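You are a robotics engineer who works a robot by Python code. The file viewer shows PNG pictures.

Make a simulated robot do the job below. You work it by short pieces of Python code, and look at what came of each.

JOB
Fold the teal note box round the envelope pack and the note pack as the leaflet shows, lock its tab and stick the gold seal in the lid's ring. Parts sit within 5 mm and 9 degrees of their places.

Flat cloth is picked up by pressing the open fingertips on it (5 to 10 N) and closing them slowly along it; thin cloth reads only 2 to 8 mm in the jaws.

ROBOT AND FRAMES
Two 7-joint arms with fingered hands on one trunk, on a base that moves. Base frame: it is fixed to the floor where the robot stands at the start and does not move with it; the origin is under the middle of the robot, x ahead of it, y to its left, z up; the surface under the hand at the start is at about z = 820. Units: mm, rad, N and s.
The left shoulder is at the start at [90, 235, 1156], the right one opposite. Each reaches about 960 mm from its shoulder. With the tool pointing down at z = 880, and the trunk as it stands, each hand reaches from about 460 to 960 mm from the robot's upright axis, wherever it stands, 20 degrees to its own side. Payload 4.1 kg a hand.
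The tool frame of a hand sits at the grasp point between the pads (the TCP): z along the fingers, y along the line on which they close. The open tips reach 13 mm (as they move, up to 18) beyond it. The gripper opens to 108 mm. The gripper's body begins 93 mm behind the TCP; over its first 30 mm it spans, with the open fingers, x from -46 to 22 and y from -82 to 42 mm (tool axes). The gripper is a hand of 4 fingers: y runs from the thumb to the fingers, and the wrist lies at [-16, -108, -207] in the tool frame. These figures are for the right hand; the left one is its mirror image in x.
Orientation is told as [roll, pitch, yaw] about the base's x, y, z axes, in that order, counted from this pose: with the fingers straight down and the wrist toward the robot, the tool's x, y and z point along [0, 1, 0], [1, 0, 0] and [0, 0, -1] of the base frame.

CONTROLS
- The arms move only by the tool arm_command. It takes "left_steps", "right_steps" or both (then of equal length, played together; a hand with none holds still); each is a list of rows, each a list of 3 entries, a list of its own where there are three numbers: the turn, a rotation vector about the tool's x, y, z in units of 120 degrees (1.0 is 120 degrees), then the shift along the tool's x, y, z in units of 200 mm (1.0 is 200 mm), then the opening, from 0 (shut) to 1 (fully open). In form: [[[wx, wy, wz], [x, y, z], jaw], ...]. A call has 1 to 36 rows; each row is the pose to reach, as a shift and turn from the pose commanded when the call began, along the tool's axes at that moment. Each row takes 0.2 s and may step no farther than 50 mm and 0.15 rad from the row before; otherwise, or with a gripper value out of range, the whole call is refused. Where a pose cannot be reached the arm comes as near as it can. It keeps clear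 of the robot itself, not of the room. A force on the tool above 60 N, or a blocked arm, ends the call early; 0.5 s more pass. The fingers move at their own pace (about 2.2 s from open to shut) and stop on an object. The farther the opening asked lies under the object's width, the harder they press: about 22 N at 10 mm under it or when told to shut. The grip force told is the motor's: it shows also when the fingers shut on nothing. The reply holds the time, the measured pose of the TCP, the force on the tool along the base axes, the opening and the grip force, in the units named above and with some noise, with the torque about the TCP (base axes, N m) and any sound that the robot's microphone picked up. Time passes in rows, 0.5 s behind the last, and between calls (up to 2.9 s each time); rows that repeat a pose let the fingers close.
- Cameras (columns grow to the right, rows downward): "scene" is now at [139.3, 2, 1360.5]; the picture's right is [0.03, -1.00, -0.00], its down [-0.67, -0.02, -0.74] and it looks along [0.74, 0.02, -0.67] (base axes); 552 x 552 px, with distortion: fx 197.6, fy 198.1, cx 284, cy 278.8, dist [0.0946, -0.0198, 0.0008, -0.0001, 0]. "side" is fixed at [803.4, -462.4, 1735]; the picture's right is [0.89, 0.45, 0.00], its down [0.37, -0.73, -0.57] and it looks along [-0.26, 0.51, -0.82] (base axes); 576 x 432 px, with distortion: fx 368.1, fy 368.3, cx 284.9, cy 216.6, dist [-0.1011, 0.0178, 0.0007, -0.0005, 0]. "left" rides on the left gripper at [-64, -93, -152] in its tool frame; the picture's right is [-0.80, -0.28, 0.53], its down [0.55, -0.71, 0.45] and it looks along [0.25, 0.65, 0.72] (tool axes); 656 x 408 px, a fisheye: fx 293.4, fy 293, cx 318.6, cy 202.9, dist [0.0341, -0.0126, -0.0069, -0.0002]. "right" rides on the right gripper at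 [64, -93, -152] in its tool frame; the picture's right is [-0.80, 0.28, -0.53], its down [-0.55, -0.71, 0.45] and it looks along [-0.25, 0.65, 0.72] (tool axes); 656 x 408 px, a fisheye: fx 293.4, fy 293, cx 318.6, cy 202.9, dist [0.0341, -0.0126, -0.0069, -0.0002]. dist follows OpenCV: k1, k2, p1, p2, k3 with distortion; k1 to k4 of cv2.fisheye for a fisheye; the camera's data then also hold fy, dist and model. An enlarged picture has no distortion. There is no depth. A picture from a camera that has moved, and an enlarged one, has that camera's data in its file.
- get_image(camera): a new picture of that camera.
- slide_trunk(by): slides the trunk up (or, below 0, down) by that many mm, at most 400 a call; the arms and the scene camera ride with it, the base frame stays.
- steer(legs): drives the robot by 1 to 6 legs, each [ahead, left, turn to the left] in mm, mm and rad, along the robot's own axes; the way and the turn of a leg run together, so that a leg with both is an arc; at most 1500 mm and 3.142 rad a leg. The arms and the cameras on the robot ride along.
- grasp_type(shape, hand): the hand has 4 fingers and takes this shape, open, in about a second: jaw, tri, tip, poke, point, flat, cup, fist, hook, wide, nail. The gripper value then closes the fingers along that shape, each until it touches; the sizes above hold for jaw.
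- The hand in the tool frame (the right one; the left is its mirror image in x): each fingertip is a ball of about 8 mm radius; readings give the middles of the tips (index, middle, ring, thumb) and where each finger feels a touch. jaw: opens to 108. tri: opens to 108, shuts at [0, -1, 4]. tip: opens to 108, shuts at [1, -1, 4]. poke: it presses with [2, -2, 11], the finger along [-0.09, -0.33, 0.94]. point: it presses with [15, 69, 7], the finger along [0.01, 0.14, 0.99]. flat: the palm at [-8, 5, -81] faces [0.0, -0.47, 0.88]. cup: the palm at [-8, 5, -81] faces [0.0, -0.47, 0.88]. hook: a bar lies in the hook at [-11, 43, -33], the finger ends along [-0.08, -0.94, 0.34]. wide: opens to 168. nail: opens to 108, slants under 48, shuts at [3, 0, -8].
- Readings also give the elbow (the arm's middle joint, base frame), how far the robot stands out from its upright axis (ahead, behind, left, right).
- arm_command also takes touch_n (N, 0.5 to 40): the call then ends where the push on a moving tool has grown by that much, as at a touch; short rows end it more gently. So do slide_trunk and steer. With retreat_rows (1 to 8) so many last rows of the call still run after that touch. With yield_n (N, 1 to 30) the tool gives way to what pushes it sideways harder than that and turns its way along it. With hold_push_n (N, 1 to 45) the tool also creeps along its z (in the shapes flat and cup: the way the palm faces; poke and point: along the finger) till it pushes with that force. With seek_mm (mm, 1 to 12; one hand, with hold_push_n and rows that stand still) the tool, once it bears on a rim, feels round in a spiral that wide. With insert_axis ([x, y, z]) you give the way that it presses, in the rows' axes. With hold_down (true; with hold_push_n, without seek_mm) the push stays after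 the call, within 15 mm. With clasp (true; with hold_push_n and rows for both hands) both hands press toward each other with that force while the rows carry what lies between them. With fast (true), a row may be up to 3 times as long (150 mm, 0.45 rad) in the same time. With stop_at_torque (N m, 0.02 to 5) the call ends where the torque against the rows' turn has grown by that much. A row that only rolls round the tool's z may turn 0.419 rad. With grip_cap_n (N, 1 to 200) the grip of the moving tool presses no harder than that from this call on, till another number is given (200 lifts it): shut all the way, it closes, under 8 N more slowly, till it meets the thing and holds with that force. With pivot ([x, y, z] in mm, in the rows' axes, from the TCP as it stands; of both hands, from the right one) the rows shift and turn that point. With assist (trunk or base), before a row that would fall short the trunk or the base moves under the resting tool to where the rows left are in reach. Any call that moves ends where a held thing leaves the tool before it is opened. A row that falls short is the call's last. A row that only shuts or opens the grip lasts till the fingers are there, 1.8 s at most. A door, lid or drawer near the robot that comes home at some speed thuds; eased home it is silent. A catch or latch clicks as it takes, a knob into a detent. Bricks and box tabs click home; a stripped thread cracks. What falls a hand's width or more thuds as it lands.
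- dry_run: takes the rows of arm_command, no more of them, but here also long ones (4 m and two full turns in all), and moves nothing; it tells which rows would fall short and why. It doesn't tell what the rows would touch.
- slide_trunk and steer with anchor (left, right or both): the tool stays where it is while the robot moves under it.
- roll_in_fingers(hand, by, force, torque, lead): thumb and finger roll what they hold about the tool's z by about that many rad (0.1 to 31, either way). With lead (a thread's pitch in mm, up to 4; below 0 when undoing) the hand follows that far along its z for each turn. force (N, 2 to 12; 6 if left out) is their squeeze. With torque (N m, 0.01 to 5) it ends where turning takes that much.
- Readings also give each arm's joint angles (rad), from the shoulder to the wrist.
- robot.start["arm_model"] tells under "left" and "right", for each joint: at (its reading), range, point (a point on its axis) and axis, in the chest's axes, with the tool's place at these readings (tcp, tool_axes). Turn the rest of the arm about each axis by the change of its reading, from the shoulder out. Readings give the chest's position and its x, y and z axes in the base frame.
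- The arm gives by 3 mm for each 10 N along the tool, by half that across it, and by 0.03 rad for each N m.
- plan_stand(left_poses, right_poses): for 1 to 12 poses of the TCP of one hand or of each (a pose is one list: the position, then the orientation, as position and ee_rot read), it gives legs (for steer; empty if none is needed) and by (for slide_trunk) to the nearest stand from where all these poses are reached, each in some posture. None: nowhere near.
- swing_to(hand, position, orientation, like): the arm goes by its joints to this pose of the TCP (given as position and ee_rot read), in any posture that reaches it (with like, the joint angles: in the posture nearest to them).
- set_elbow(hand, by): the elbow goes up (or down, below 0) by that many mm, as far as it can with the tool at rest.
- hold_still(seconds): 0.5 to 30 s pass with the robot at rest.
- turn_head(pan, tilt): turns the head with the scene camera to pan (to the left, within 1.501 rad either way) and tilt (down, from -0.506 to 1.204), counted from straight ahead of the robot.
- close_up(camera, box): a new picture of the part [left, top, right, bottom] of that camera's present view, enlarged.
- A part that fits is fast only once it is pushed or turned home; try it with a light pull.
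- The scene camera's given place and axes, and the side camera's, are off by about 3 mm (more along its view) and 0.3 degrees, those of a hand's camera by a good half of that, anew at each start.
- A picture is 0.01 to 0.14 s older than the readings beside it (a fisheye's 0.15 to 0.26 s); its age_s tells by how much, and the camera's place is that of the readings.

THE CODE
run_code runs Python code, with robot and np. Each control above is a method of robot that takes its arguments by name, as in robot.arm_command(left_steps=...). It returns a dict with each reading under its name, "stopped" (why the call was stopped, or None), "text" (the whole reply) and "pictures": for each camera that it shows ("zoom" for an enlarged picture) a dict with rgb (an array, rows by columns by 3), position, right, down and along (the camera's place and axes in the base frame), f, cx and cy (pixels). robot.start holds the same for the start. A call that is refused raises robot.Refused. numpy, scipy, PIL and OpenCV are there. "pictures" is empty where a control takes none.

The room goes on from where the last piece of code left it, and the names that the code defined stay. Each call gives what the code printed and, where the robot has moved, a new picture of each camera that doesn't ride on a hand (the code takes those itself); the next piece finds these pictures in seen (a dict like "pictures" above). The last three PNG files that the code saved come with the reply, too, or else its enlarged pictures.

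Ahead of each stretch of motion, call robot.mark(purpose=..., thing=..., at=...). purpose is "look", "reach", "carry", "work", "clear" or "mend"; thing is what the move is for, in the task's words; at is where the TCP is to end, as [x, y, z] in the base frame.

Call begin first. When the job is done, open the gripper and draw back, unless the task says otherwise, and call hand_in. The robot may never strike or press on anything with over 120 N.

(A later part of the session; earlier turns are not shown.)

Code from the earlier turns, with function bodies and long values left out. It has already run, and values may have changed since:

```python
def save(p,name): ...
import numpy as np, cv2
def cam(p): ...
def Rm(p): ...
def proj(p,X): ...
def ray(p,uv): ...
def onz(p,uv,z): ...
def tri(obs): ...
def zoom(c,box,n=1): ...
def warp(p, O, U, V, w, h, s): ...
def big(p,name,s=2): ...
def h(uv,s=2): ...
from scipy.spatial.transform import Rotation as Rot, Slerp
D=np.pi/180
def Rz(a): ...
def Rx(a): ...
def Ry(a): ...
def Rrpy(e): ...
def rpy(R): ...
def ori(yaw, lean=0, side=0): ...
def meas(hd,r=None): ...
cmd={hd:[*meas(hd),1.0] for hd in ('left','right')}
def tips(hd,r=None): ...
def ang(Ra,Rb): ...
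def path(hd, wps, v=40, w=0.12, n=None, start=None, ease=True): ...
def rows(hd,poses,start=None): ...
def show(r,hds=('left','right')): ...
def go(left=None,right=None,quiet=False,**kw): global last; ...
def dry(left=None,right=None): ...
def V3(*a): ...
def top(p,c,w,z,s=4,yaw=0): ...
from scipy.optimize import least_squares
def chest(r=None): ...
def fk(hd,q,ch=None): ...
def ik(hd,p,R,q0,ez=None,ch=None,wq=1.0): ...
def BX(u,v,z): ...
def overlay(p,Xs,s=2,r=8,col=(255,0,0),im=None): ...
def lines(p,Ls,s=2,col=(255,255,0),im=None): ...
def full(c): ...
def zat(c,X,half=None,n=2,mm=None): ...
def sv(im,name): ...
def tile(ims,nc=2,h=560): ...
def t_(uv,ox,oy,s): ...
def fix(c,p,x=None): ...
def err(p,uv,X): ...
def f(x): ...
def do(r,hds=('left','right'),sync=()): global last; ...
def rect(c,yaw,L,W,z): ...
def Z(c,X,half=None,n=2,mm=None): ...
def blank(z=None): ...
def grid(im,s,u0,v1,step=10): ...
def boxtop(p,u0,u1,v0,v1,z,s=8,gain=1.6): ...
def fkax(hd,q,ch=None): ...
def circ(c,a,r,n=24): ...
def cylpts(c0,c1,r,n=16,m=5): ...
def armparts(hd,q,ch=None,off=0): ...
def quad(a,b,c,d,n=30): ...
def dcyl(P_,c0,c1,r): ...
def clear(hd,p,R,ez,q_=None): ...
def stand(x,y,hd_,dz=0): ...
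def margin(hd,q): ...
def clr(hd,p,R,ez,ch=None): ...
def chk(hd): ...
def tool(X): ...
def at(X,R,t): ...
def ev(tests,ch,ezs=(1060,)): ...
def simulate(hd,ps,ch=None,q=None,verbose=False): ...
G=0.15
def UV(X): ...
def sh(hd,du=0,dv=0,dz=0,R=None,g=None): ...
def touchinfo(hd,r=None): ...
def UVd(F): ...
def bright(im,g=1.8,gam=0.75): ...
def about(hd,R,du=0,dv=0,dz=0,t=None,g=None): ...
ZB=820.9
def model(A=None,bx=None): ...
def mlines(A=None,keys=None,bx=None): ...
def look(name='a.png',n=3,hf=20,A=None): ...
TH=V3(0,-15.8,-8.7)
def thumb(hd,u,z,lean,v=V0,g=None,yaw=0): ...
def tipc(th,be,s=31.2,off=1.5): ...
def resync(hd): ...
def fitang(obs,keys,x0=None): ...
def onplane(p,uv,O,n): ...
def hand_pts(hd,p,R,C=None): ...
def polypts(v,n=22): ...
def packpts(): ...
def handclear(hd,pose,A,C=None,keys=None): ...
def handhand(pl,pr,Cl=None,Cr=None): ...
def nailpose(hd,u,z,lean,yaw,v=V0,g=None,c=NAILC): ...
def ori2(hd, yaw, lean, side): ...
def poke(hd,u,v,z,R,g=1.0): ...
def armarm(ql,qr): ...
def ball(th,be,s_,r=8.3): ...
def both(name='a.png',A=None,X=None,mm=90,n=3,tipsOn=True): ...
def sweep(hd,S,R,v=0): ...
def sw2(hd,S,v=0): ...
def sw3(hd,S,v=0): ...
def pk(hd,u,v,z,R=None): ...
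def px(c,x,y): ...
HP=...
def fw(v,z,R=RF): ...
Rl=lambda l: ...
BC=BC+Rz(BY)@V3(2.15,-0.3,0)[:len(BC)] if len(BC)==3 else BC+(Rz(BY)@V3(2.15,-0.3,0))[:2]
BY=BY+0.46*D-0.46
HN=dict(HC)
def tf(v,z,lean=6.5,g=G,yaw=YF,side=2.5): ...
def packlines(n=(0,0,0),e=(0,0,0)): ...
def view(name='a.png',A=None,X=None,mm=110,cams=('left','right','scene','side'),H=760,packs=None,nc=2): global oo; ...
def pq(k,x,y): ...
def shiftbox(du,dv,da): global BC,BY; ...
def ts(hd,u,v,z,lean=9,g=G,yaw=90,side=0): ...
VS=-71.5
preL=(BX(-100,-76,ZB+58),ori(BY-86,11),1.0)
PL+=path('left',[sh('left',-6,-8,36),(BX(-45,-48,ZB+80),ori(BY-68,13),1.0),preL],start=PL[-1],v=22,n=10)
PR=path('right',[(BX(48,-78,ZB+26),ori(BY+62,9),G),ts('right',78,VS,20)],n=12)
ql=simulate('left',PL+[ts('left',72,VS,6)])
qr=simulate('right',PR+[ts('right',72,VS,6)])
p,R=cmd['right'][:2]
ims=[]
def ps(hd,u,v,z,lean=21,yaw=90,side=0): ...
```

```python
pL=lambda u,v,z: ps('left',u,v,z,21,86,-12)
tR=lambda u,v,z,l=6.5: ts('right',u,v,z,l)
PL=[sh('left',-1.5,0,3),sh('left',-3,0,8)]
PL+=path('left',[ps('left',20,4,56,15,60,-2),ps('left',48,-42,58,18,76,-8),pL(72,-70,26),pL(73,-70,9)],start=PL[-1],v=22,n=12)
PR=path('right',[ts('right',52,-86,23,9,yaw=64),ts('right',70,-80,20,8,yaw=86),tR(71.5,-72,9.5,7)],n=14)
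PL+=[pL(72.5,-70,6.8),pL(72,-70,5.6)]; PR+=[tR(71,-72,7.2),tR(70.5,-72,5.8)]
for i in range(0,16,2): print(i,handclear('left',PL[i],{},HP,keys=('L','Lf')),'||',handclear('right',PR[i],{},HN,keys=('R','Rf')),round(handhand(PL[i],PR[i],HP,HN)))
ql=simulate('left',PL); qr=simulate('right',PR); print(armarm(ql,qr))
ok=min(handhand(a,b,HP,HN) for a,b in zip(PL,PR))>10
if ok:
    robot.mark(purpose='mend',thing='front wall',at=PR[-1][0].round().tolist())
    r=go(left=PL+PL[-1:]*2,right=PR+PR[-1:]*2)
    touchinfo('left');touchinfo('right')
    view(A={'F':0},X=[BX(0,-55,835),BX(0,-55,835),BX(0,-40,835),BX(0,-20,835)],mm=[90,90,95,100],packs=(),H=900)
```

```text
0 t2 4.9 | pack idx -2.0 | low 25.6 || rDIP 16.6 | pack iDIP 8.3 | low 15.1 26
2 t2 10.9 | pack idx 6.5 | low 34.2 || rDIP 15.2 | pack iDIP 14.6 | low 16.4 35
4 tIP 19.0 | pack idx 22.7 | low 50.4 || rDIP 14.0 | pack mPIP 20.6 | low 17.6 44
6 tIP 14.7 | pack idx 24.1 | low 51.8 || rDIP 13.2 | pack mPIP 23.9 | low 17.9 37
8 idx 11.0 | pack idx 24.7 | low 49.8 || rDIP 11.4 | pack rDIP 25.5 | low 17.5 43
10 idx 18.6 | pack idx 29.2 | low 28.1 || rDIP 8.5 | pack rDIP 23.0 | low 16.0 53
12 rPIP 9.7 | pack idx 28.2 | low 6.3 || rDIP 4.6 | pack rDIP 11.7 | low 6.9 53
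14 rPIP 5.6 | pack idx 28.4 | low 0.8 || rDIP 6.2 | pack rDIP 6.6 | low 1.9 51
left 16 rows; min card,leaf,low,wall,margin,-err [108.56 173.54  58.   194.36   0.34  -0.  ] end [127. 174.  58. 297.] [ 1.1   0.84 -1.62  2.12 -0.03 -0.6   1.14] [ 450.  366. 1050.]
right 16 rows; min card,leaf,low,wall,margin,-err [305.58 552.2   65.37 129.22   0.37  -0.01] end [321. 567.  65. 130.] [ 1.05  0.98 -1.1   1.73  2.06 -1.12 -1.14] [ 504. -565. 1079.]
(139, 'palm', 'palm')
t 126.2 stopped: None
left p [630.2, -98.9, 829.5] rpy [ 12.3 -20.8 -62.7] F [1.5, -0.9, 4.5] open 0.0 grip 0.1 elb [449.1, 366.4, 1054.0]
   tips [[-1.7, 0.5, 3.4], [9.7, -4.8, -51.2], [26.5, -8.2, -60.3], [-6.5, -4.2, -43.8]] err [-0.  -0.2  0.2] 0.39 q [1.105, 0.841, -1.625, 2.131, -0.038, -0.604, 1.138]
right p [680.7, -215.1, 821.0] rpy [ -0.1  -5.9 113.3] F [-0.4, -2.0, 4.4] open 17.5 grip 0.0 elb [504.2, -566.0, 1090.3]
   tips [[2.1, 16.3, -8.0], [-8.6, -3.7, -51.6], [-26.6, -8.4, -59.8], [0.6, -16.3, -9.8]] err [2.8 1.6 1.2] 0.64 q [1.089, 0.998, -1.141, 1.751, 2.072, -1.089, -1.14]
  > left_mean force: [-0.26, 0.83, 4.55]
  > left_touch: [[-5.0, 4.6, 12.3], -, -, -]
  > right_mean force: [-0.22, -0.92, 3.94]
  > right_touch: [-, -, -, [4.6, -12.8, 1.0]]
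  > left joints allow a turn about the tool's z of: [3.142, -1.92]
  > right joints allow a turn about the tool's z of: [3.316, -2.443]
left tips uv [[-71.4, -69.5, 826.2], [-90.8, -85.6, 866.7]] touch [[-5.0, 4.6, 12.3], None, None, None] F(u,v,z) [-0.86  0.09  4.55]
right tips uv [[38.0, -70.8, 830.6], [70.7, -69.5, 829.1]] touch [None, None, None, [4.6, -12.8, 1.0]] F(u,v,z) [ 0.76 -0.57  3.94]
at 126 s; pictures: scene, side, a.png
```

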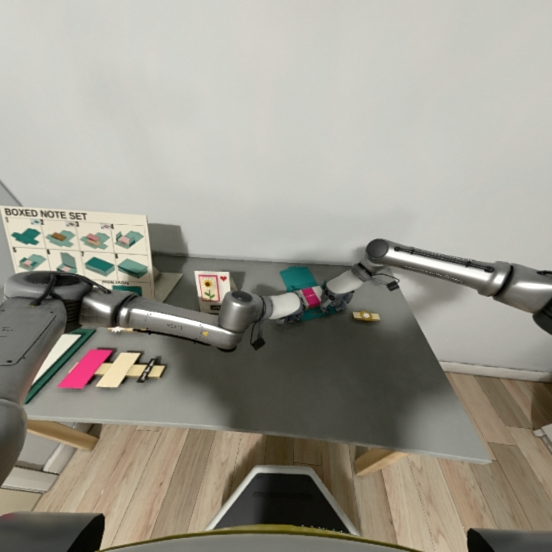

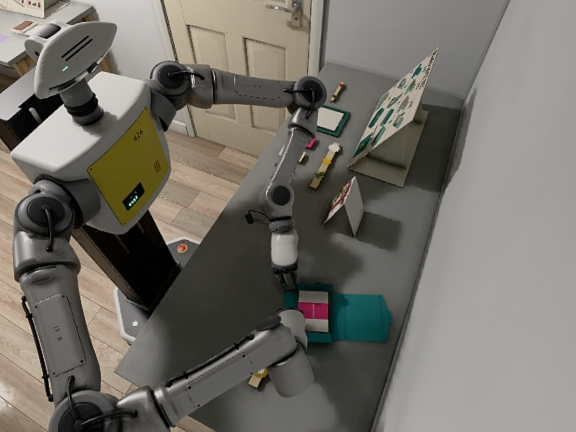

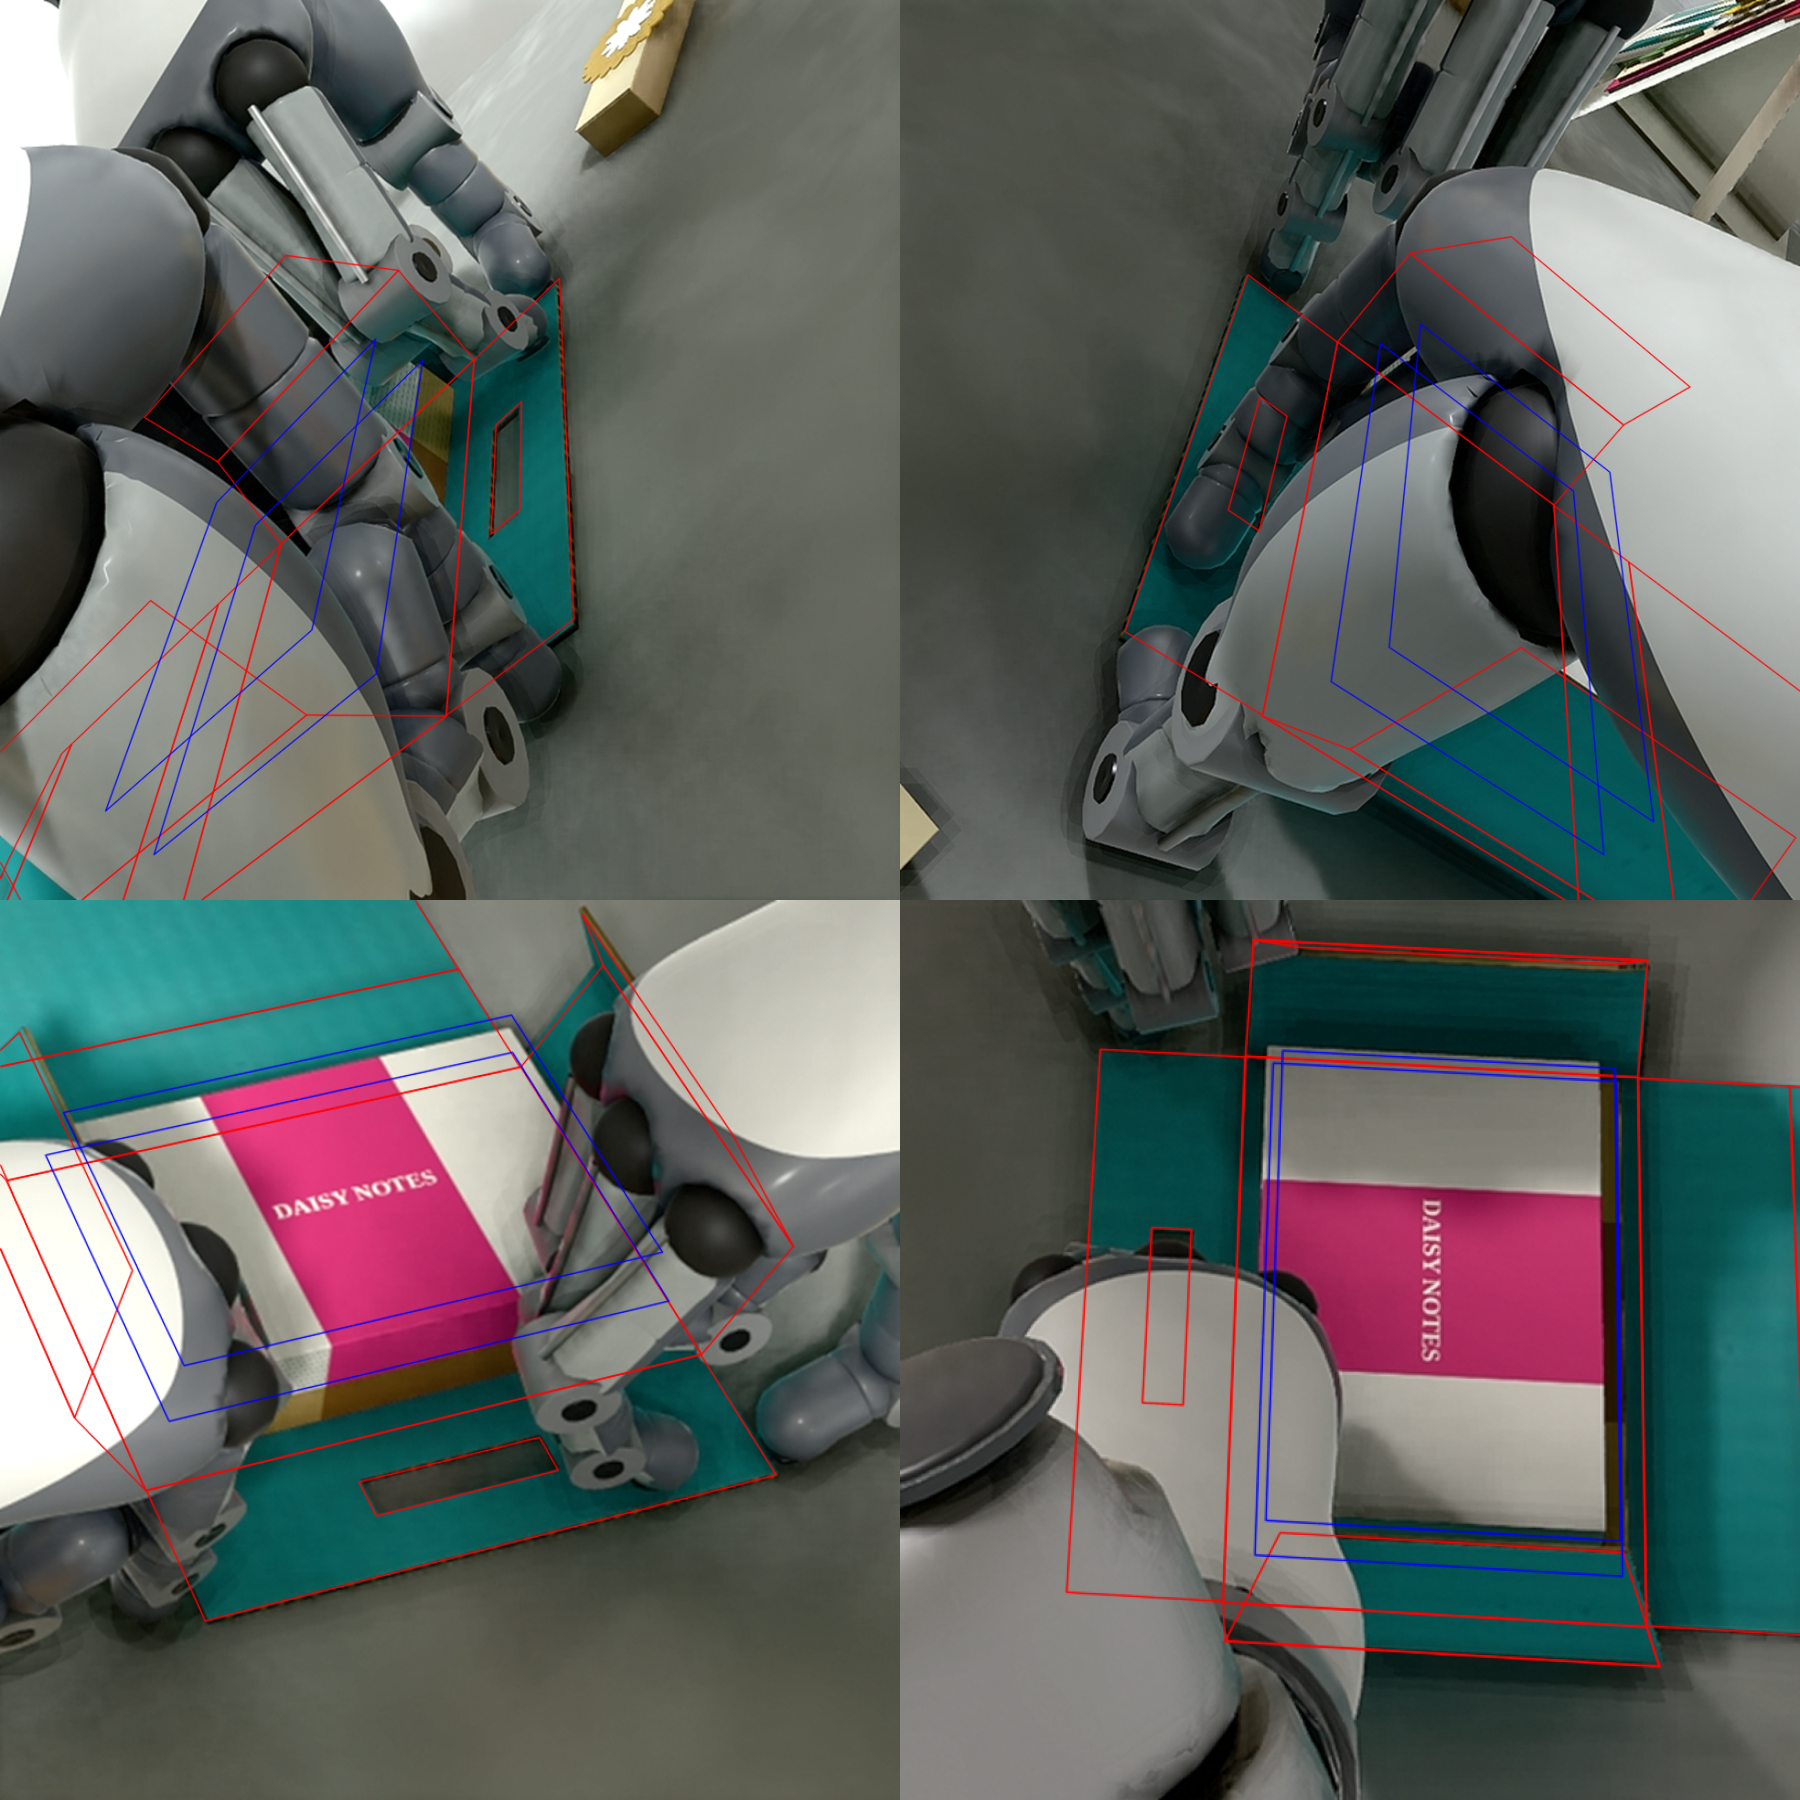

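```python
PL=[pL(70.3,-70,5.9),pL(68.6,-70,6.1),pL(67.2,-70,6.1),pL(66.2,-70,6.1)]; PR=[tR(68.8,-71.7,5.8),tR(67,-71.4,5.8),tR(65.4,-71.2,5.8),tR(64.2,-71.2,5.8)]
robot.mark(purpose='work',thing='front wall',at=PR[-1][0].round().tolist())
r=go(left=PL+PL[-1:]*2,right=PR+PR[-1:]*2)
touchinfo('left');touchinfo('right')
view(A={'F':0},X=[BX(62,-72,824),BX(-62,-72,824),BX(55,-70,825),BX(-55,-70,825)],cams=('left','right','scene','scene'),mm=[30,30,30,30],H=700)
```

```text
t 128.0 stopped: None
left p [633.2, -105.2, 831.0] rpy [ 12.3 -20.7 -62.7] F [-1.0, 3.8, 7.0] open 0.0 grip 0.1 elb [451.6, 362.4, 1057.1]
   tips [[-3.5, -3.0, 2.1], [9.7, -4.8, -51.2], [26.5, -8.2, -60.3], [-6.5, -4.2, -43.8]] err [ 0.7 -1.1  1.2] 0.46 q [1.114, 0.827, -1.627, 2.122, -0.026, -0.609, 1.136]
right p [678.5, -210.3, 822.4] rpy [  0.1  -6.  113.2] F [-0.7, -4.5, 5.0] open 17.5 grip 0.0 elb [510.3, -563.4, 1091.1]
   tips [[2.5, 15.8, -6.9], [-8.6, -3.7, -51.6], [-26.6, -8.4, -59.8], [1.3, -18.0, -9.5]] err [2.4 0.3 2.6] 0.63 q [1.093, 0.991, -1.145, 1.758, 2.063, -1.082, -1.124]
  > left_mean force: [-0.78, 3.49, 5.44]
  > left_touch: [[-5.4, 0.0, 9.3], -, -, -]
  > right_mean force: [0.14, -4.25, 5.26]
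  > right_touch: [-, -, -, [1.4, -13.8, -0.4]]
  > left joints allow a turn about the tool's z of: [3.142, -1.92]
  > right joints allow a turn about the tool's z of: [3.316, -2.443]
left tips uv [[-67.9, -71.5, 827.3], [-83.8, -85.3, 868.3]] touch [[-5.4, 0.0, 9.3], None, None, None] F(u,v,z) [-3.51  0.68  5.44]
right tips uv [[33.2, -71.3, 830.9], [67.0, -70.3, 830.0]] touch [None, None, None, [1.4, -13.8, -0.4]] F(u,v,z) [ 3.95 -1.57  5.26]
at 128 s; pictures: scene, side, a.png
```

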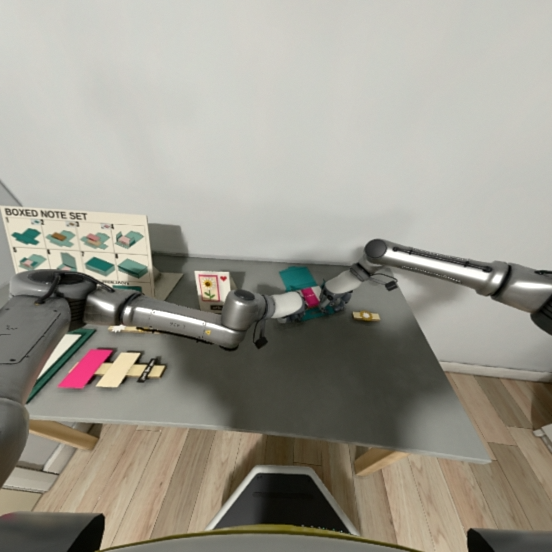

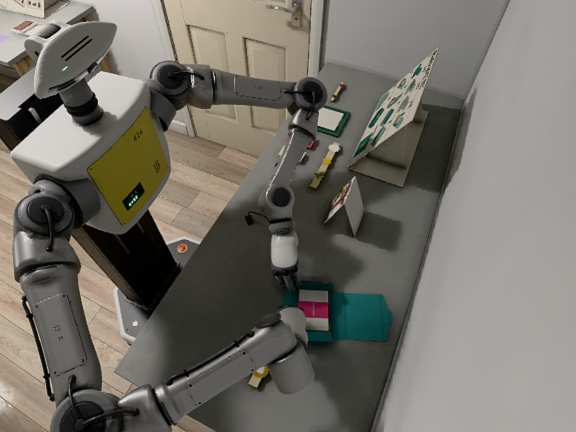

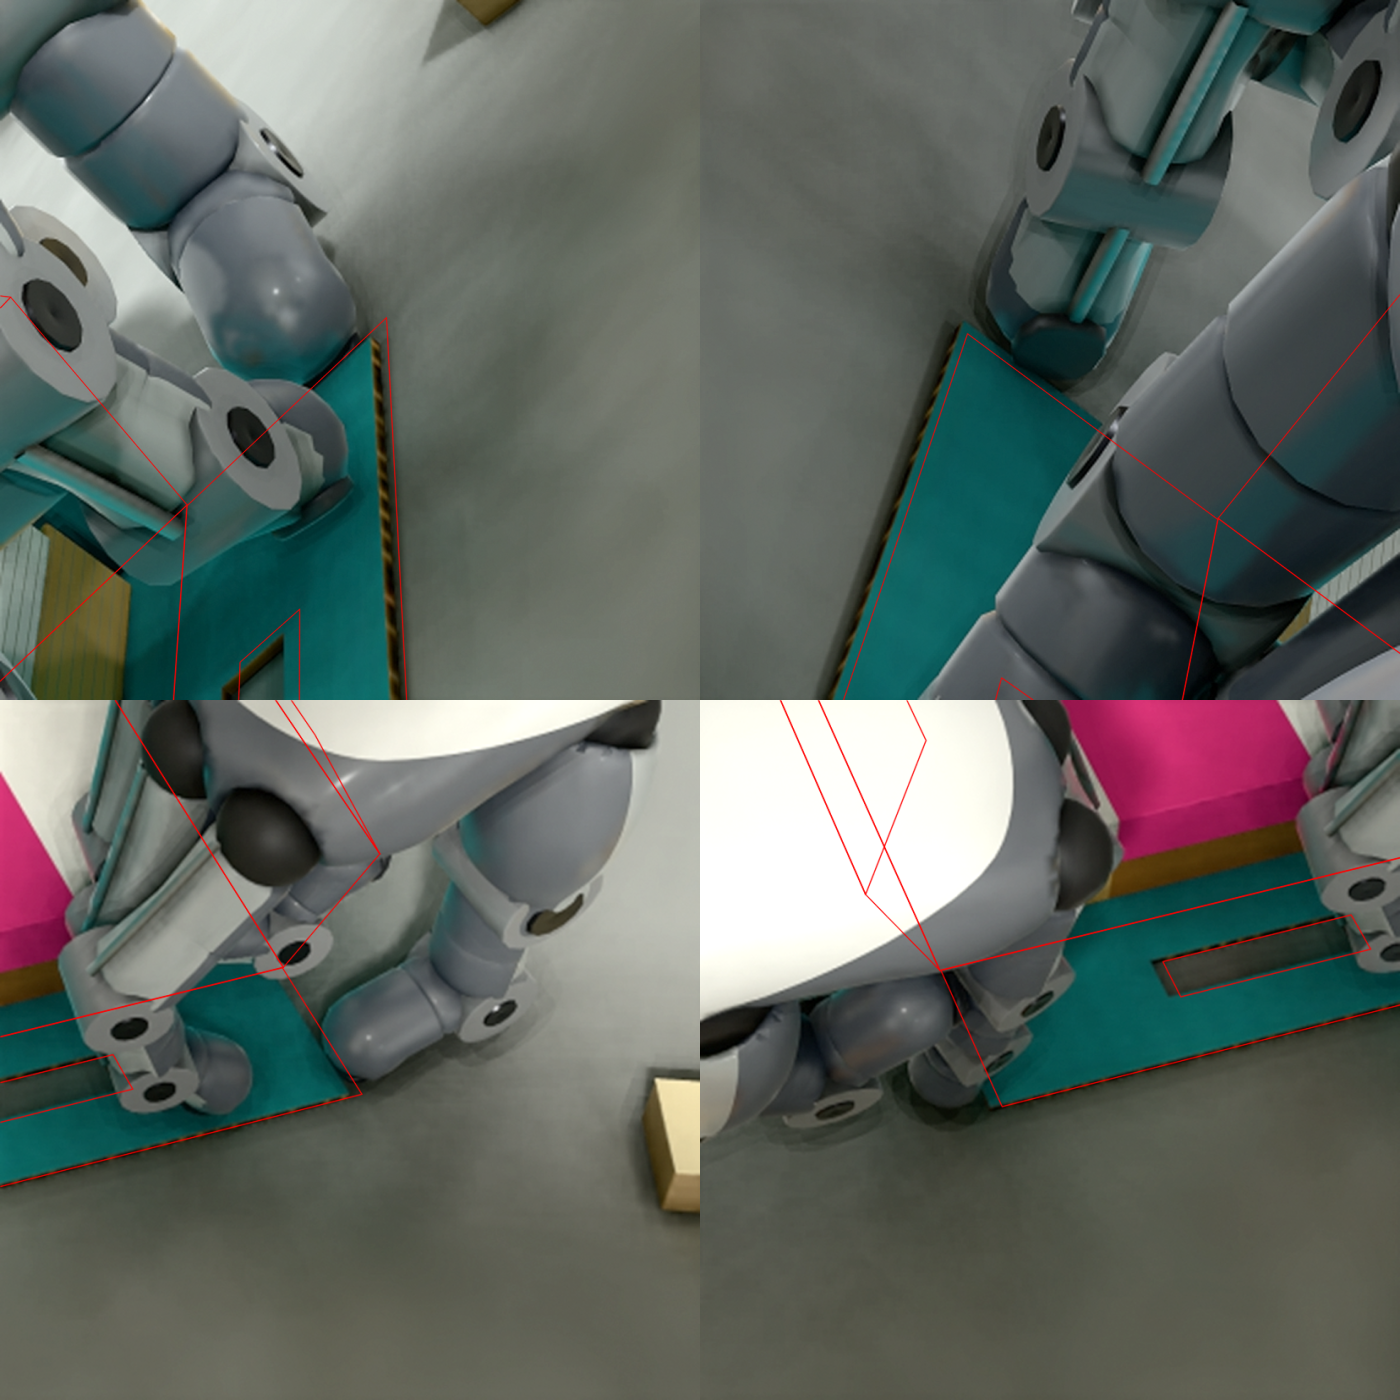

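```python
PL=[pL(65.9,-68,19.5),pL(65.9,-64.5,25.5)]; PR=[tR(63.7,-69,19.3,7.5),tR(63.7,-65.3,25.3,8.5)]
robot.mark(purpose='work',thing='front wall',at=PR[-1][0].round().tolist())
r=go(left=PL,right=PR)
touchinfo('left');touchinfo('right')
view(A={'F':35},X=[BX(20,-62,830),BX(-20,-62,830),BX(0,-50,835),BX(0,-40,835)],mm=[70,70,90,90],H=800)
```

```text
t 128.8 stopped: None
left p [636.3, -99.8, 847.3] rpy [ 12.1 -20.6 -62.7] F [-2.5, 4.1, 0.4] open 0.0 grip 0.0 elb [456.4, 364.1, 1071.5]
   tips [[-3.0, -1.4, 3.2], [9.7, -4.8, -51.2], [26.5, -8.2, -60.3], [-6.5, -4.2, -43.8]] err [-1.4  2.3 -1.9] 0.48 q [1.155, 0.848, -1.625, 2.143, 0.021, -0.609, 1.133]
right p [684.1, -207.9, 839.9] rpy [ -0.1  -8.3 113.6] F [1.3, -4.1, -1.1] open 15.5 grip 0.2 elb [508.8, -562.8, 1095.0]
   tips [[2.5, 15.8, -6.9], [-8.6, -3.7, -51.6], [-26.6, -8.4, -59.8], [0.5, -18.8, -8.3]] err [ 2.9 -0.3 -0. ] 0.27 q [1.1, 0.991, -1.105, 1.73, 2.115, -1.119, -1.148]
  > left_touch: [[-6.1, 2.8, 11.2], -, -, -]
  > right_touch: [-, -, -, [-4.6, -14.1, 1.5]]
  > left joints allow a turn about the tool's z of: [3.142, -1.92]
  > right joints allow a turn about the tool's z of: [0.698, -2.443]
left tips uv [[-69.8, -65.7, 843.3], [-87.4, -80.2, 884.6]] touch [[-6.1, 2.8, 11.2], None, None, None] F(u,v,z) [-4.76 -0.66  0.4 ]
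right tips uv [[33.6, -65.3, 849.0], [68.0, -63.3, 845.4]] touch [None, None, None, [-4.6, -14.1, 1.5]] F(u,v,z) [ 4.28 -0.45 -1.1 ]
at 129 s; pictures: scene, side, a.png
```

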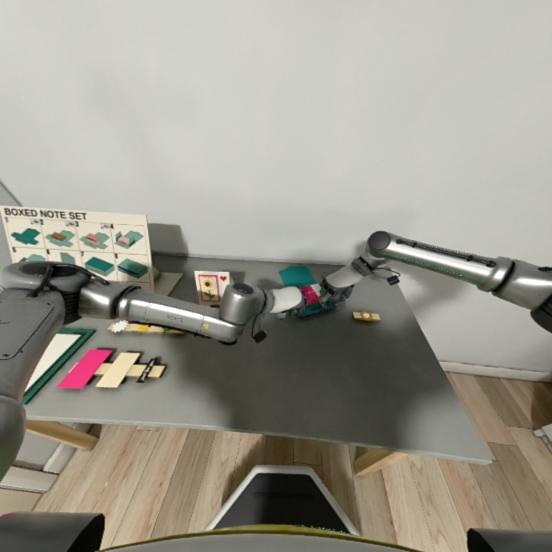

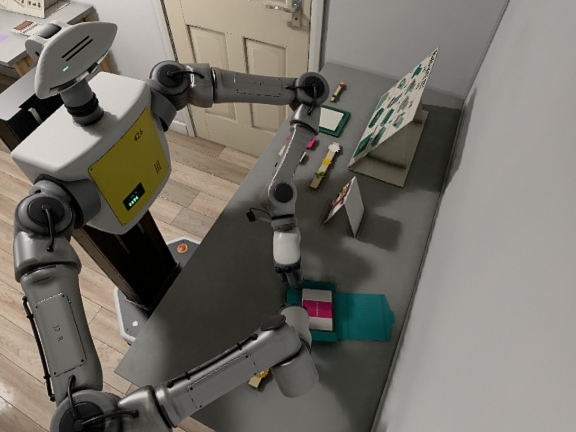

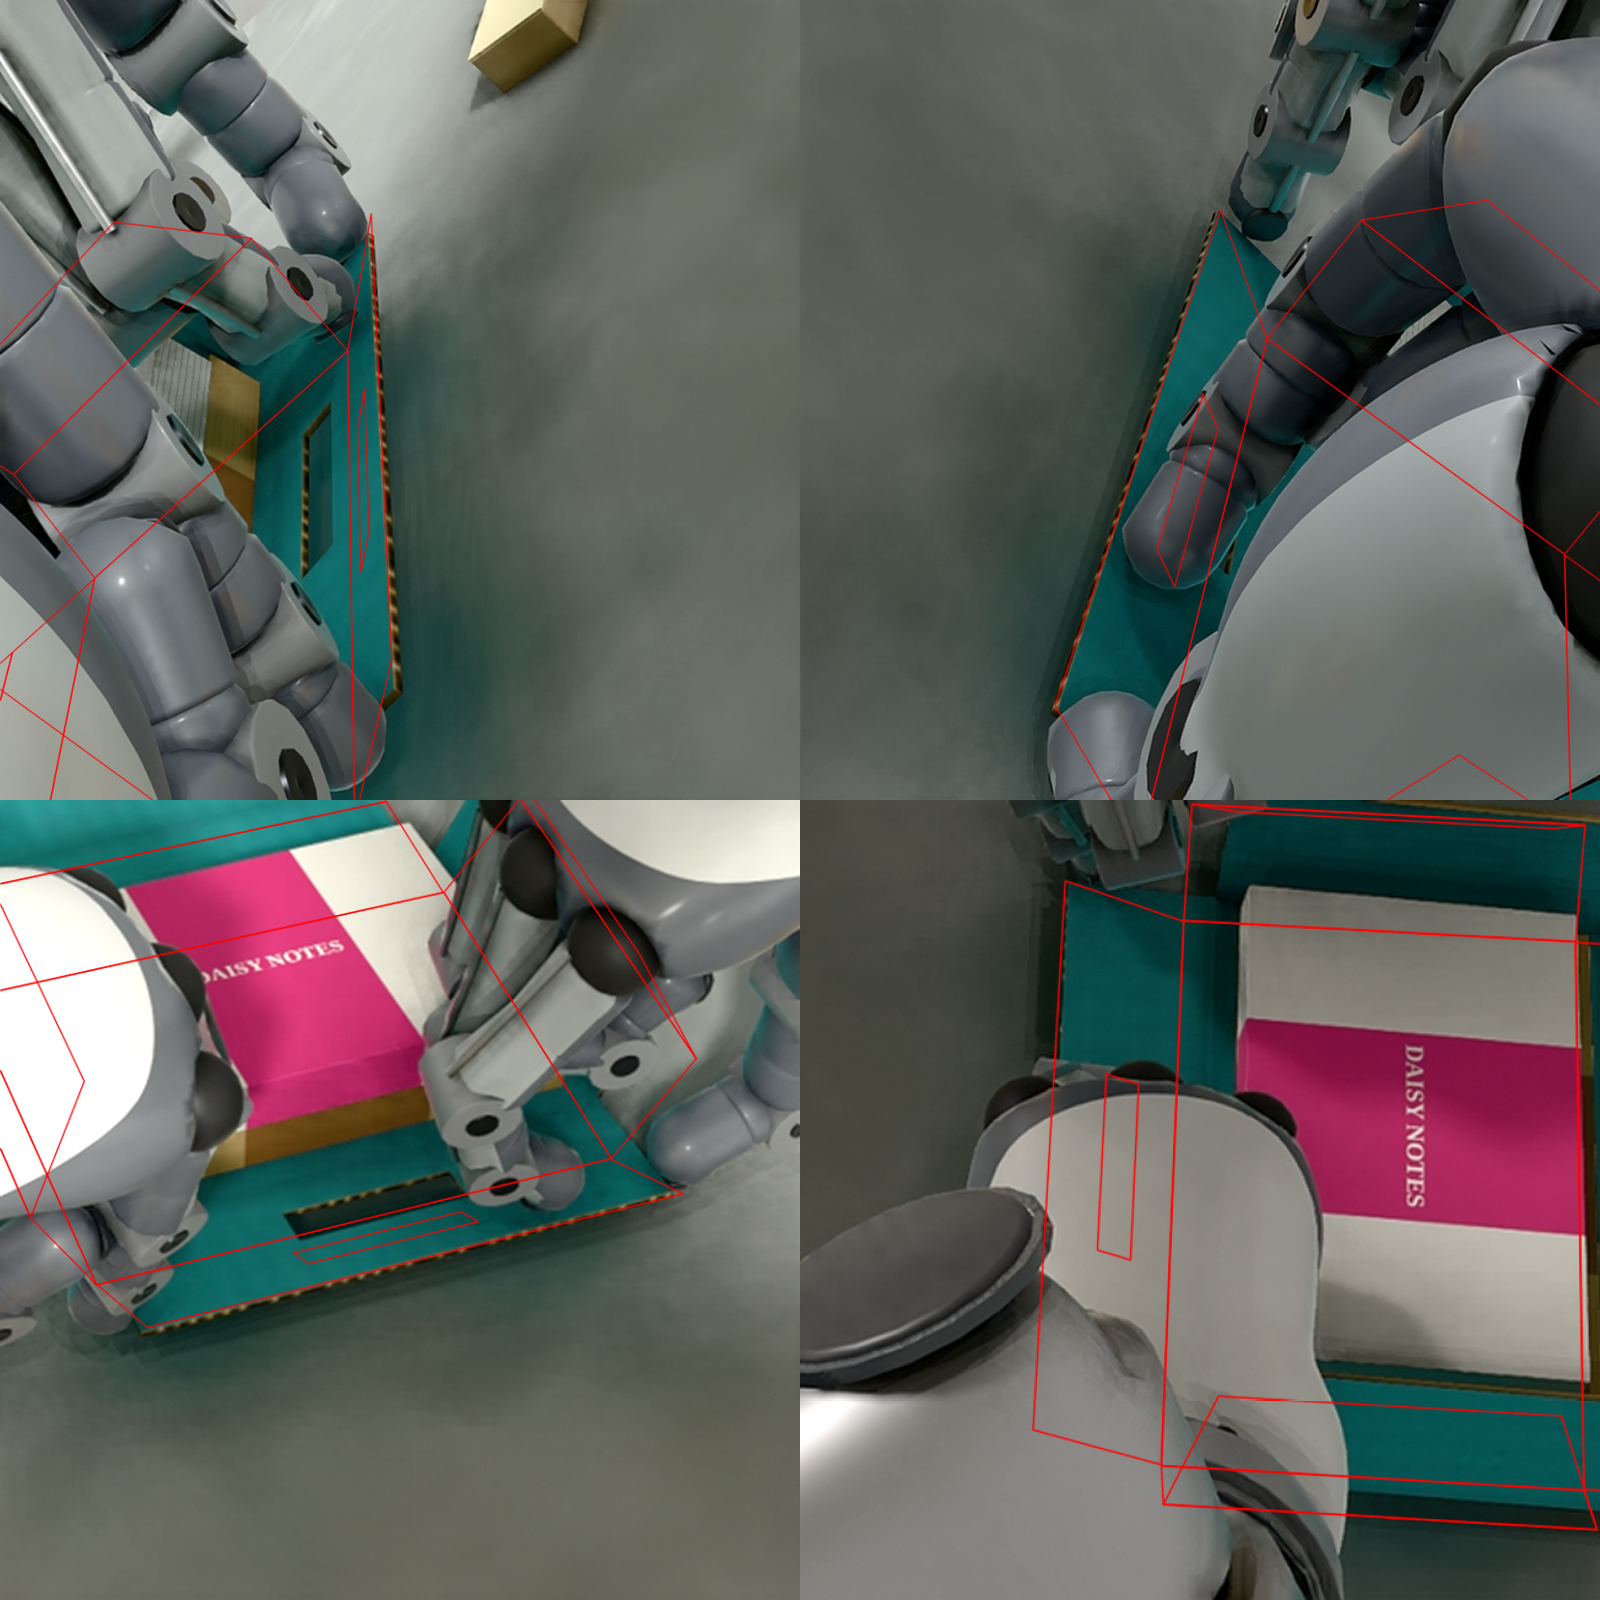

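```python
view(A={'F':35},X=[BX(0,-45,835),BX(-20,-55,835),BX(0,20,835),BX(0,60,835)],mm=[75,60,140,150],H=900)
```

```text
at 129 s; pictures: a.png
```

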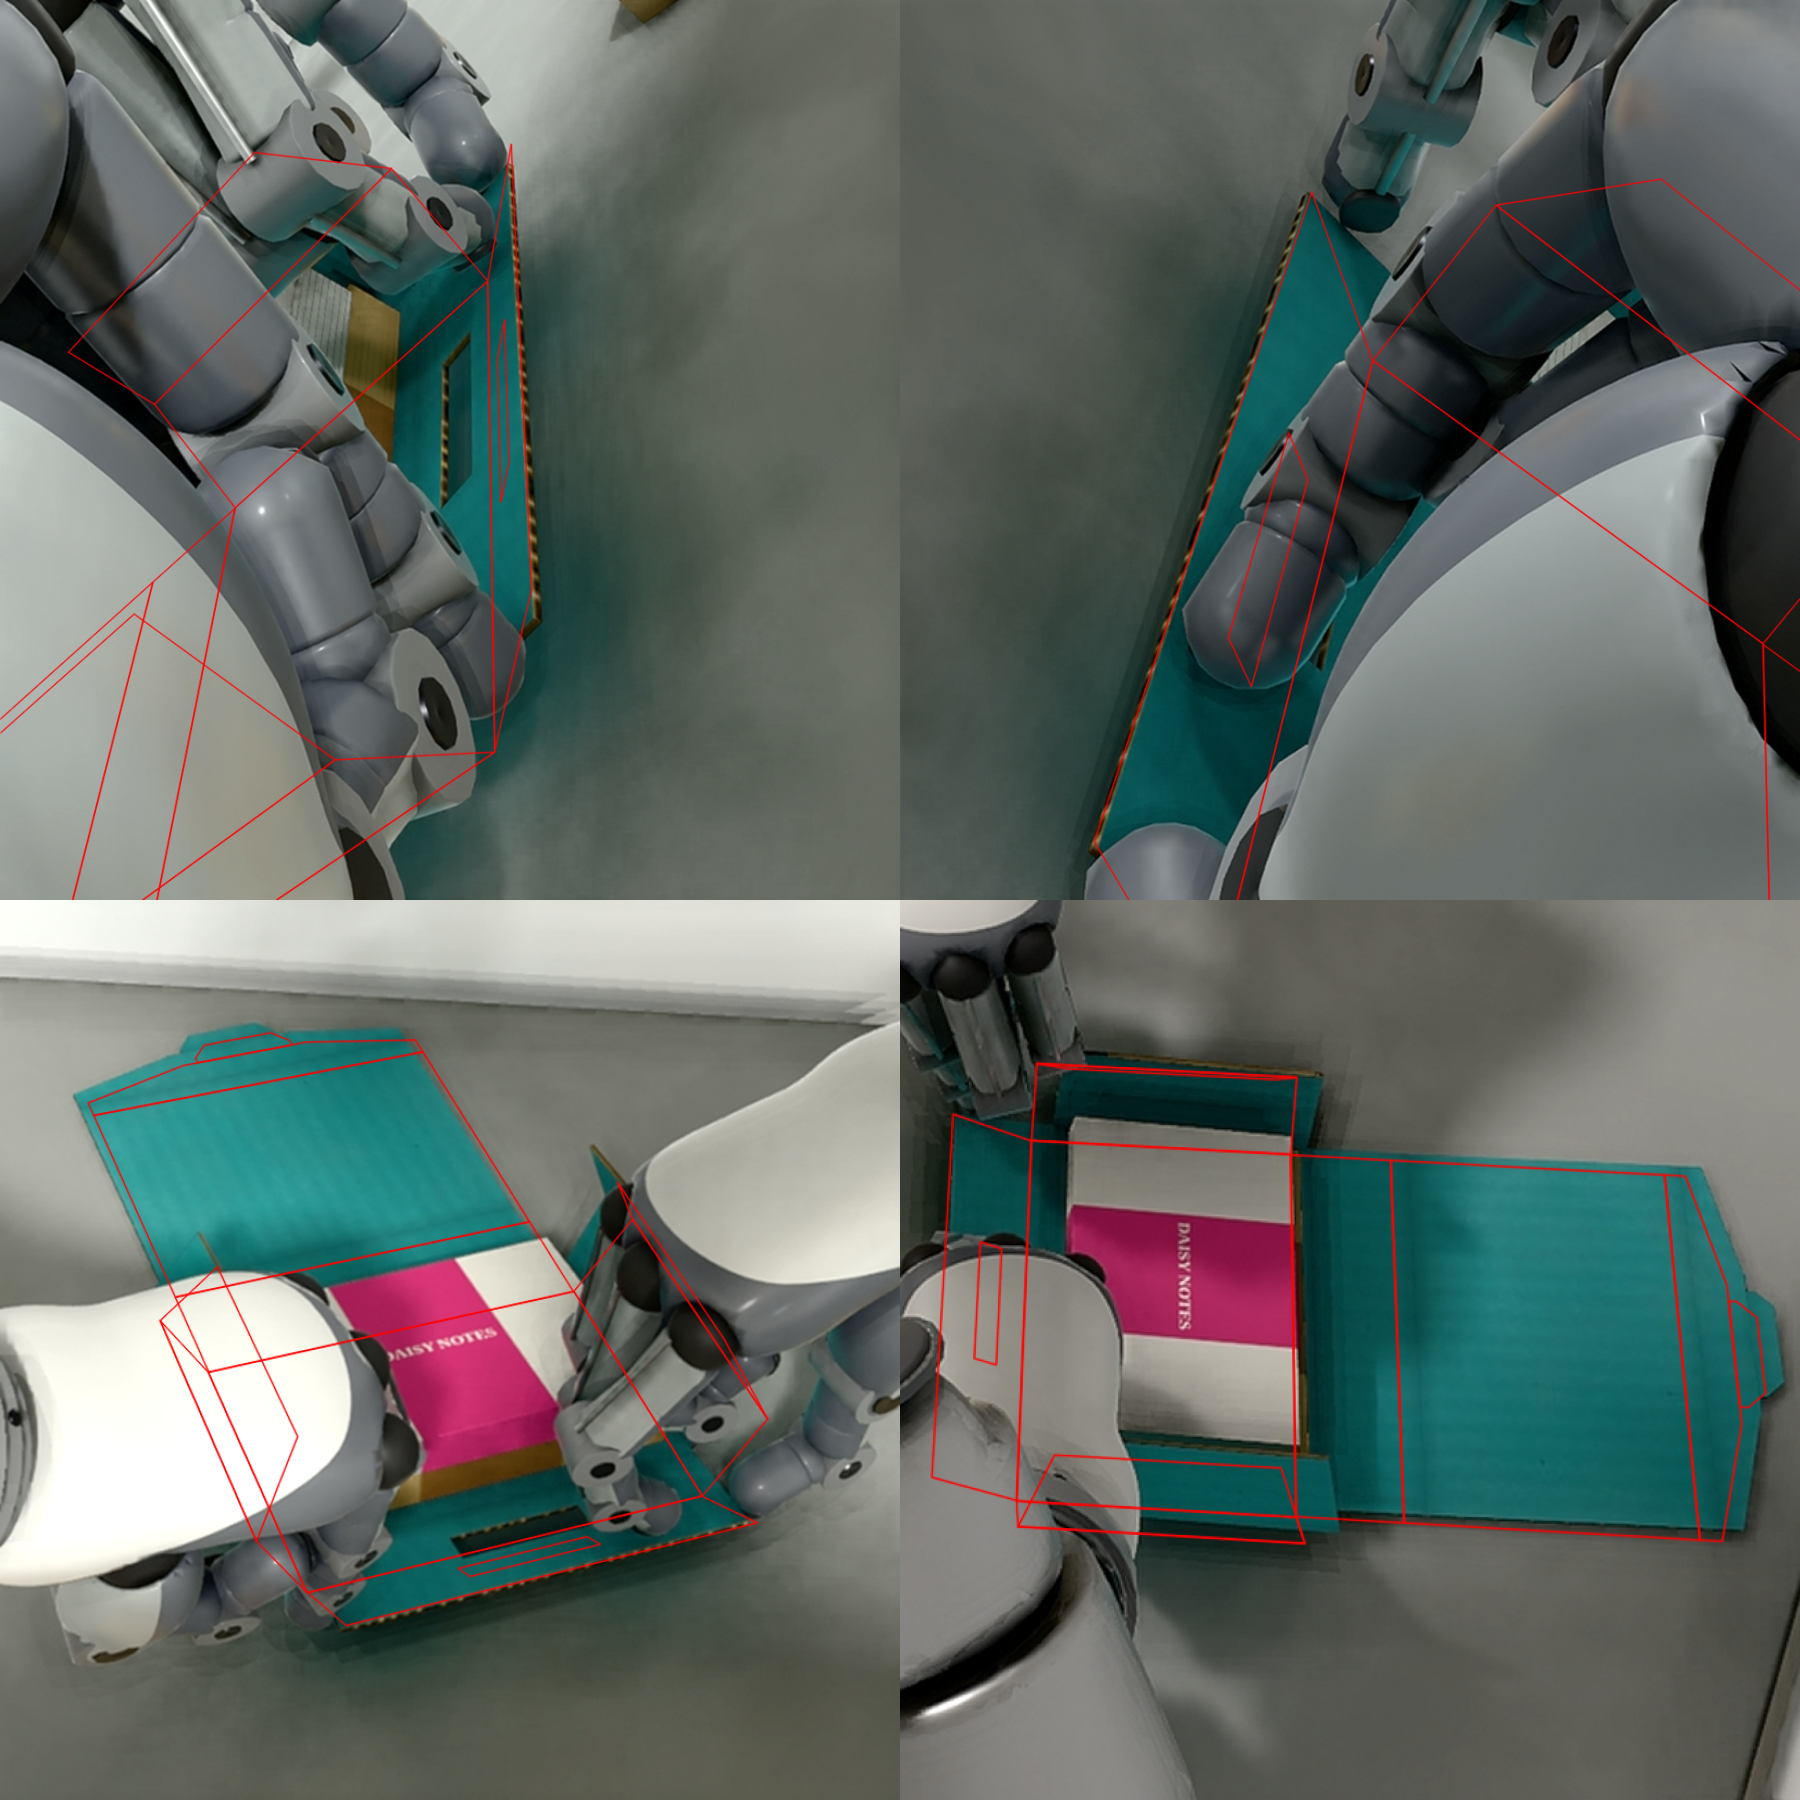

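```python
def tilted(x):
    du,dv,dp,al,ga,F,le=x
    # lid lies on the table; the back panel rises by ga from the lid crease, the base by al
    def bx(u,v,z):
        w=np.array([v-45,z-ZB]); c,s=np.cos(al*D),np.sin(al*D)
        vv=79.6-34.6*np.cos(ga*D)+c*w[0]+s*w[1]; zz=34.6*np.sin(ga*D)-s*w[0]+c*w[1]
        c,s=np.cos(dp*D),np.sin(dp*D)
        return BX(du+c*u-s*vv,dv+s*u+c*vv,ZB+zz)
    return model({'F':F,'B':al-ga,'lid':ga+le,'lip':0,'tab':0},bx)
obs=[('b',1311,193,'F',1),('c',345,1626,'F',1),('d',953,1116,'F',1),('a',533,618,'F',1),('a',508,168,'F',2),('b',1101,845,'F',2),('c',755,1519,'F',2),
('c',451,1540,'slot',0),('c',579,1505,'slot',3),('c',462,1557,'slot',1),('a',443,368,'slot',3),('a',470,333,'slot',2),('c',693,1450,'F',3),
('c',592,1146,'Rf',2),('d',1326,1456,'Rf',2),('d',1340,1532,'Rf',3),('c',200,1232,'Lf',2),('d',1322,1075,'Lf',2),
('c',74,1096,'lip',1),('c',401,1029,'lip',4),('d',1701,1168,'lip',1),('d',1743,1531,'lip',4),('d',1776,1305,'tab',2),('d',1783,1384,'tab',3)]
OB=[(pq(k,x,y),m,i) for k,x,y,m,i in obs]
def res(x):
    M=tilted(x); out=[]
    for (z,uv),m,i in OB:
        v=ray(z,uv)[0]; d=M[m][i]-z['position']; out.append(d-v*(d@v))
    return np.concatenate(out)
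s=least_squares(res,[0,6,0,7,3,2,1],loss='soft_l1'); print(s.x.round(2)); print(np.linalg.norm(res(s.x).reshape(-1,3),axis=1).round(1))
J=s.jac; print(np.sqrt(np.diag(np.linalg.inv(J.T@J)))*0.7)
M=tilted(s.x); print(UV(M['F'])-[0,0,ZB])
```

```text
[-1.7   6.96  0.57  5.94  4.27  3.02 -0.32]
[1.3 1.3 1.5 1.6 1.6 1.  1.9 1.  0.4 0.1 1.9 1.5 0.5 0.5 0.9 0.8 0.8 3.  0.6 1.1 0.3 0.2 1.  0.6]
[0.23 0.29 0.11 0.69 1.4  1.66 0.36]
[[-63.3 -38.1  11.9]
 [-62.9 -71.1  17.1]
 [ 61.1 -69.8  17.1]
 [ 60.7 -36.8  11.9]]
at 129 s; pictures: none, as the robot has not moved
```

```python
X0=s.x.copy()
ua=Rz(BY)@V3(0,-1,0)
def roll(hd,phi,piv,base=None,du=0,dv=0,dz=0):
    p,R,g=base or cmd[hd]; X=p+R@piv; Q=Rot.from_rotvec(-ua*phi*D).as_matrix(); R2=Q@R
    return (X+Rz(BY)@V3(dv,-du,dz)-R2@piv,R2,g)
PIV=TH+V3(-4.6,4,9.5)
HN['rtip']=((-26.6,-8.4,-59.8),8); HN['mtip']=((-8.6,-3.7,-51.6),8)
for phi in (0,15,22,30,36):
    q=roll('right',phi,PIV); H=hand_pts('right',q[0],q[1],HN)
    print(phi,{k:(UV(H[k][0])[0]-[0,0,ZB]).round().tolist() for k in ('mDIP','mPIP','rDIP','rPIP','rtip','rMCP') if k in H},round(handhand(cmd['left'],q,HP,HN)))
print(UV(M['Rf'])-[0,0,ZB])
for phi in (22,30,36):
    P=path('right',[roll('right',phi,PIV)],w=0.06); simulate('right',P)
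dry(right=P)
```

```text
0 {'mDIP': [47.0, -55.0, 50.0], 'mPIP': [16.0, -53.0, 56.0], 'rDIP': [50.0, -36.0, 59.0], 'rPIP': [25.0, -33.0, 65.0], 'rtip': [64.0, -39.0, 77.0]} 39
15 {'mDIP': [47.0, -47.0, 47.0], 'mPIP': [16.0, -43.0, 53.0], 'rDIP': [50.0, -26.0, 51.0], 'rPIP': [25.0, -22.0, 56.0], 'rtip': [64.0, -24.0, 69.0]} 38
22 {'mDIP': [47.0, -43.0, 45.0], 'mPIP': [16.0, -39.0, 50.0], 'rDIP': [50.0, -22.0, 47.0], 'rPIP': [25.0, -17.0, 51.0], 'rtip': [64.0, -18.0, 64.0]} 38
30 {'mDIP': [47.0, -39.0, 43.0], 'mPIP': [16.0, -34.0, 47.0], 'rDIP': [50.0, -18.0, 41.0], 'rPIP': [25.0, -13.0, 44.0], 'rtip': [64.0, -11.0, 58.0]} 39
36 {'mDIP': [47.0, -37.0, 40.0], 'mPIP': [16.0, -32.0, 44.0], 'rDIP': [50.0, -16.0, 37.0], 'rPIP': [25.0, -10.0, 39.0], 'rtip': [64.0, -7.0, 52.0]} 41
[[ 77.1 -33.3  39.7]
 [ 62.8 -20.7  66.3]
 [ 62.1  48.1  59.1]
 [ 76.2  55.2  30.5]]
right 8 rows; min card,leaf,low,wall,margin,-err [303.19 547.17  74.04  62.14   0.55  -0.  ] end [303. 547.  74.  62.] [ 1.19  0.8  -1.15  1.36  2.28 -1.45 -1.05] [ 547. -497. 1088.]
right 11 rows; min card,leaf,low,wall,margin,-err [299.6  543.32  66.71  42.66   0.43  -0.  ] end [300. 543.  67.  43.] [ 1.21  0.73 -1.17  1.21  2.32 -1.58 -1.01] [ 558. -468. 1084.]
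right 14 rows; min card,leaf,low,wall,margin,-err [297.19 541.    60.16  29.02   0.33  -0.  ] end [297. 541.  60.  29.] [ 1.23  0.66 -1.18  1.09  2.35 -1.68 -0.99] [ 565. -445. 1079.]
every row is in reach
right fingertips at the last pose, as now bent (base frame): [[681.0, -190.0, 851.0], [722.0, -201.0, 877.0], [742.0, -198.0, 873.0], [695.0, -223.0, 846.0]]
at 129 s; pictures: scene, side
```

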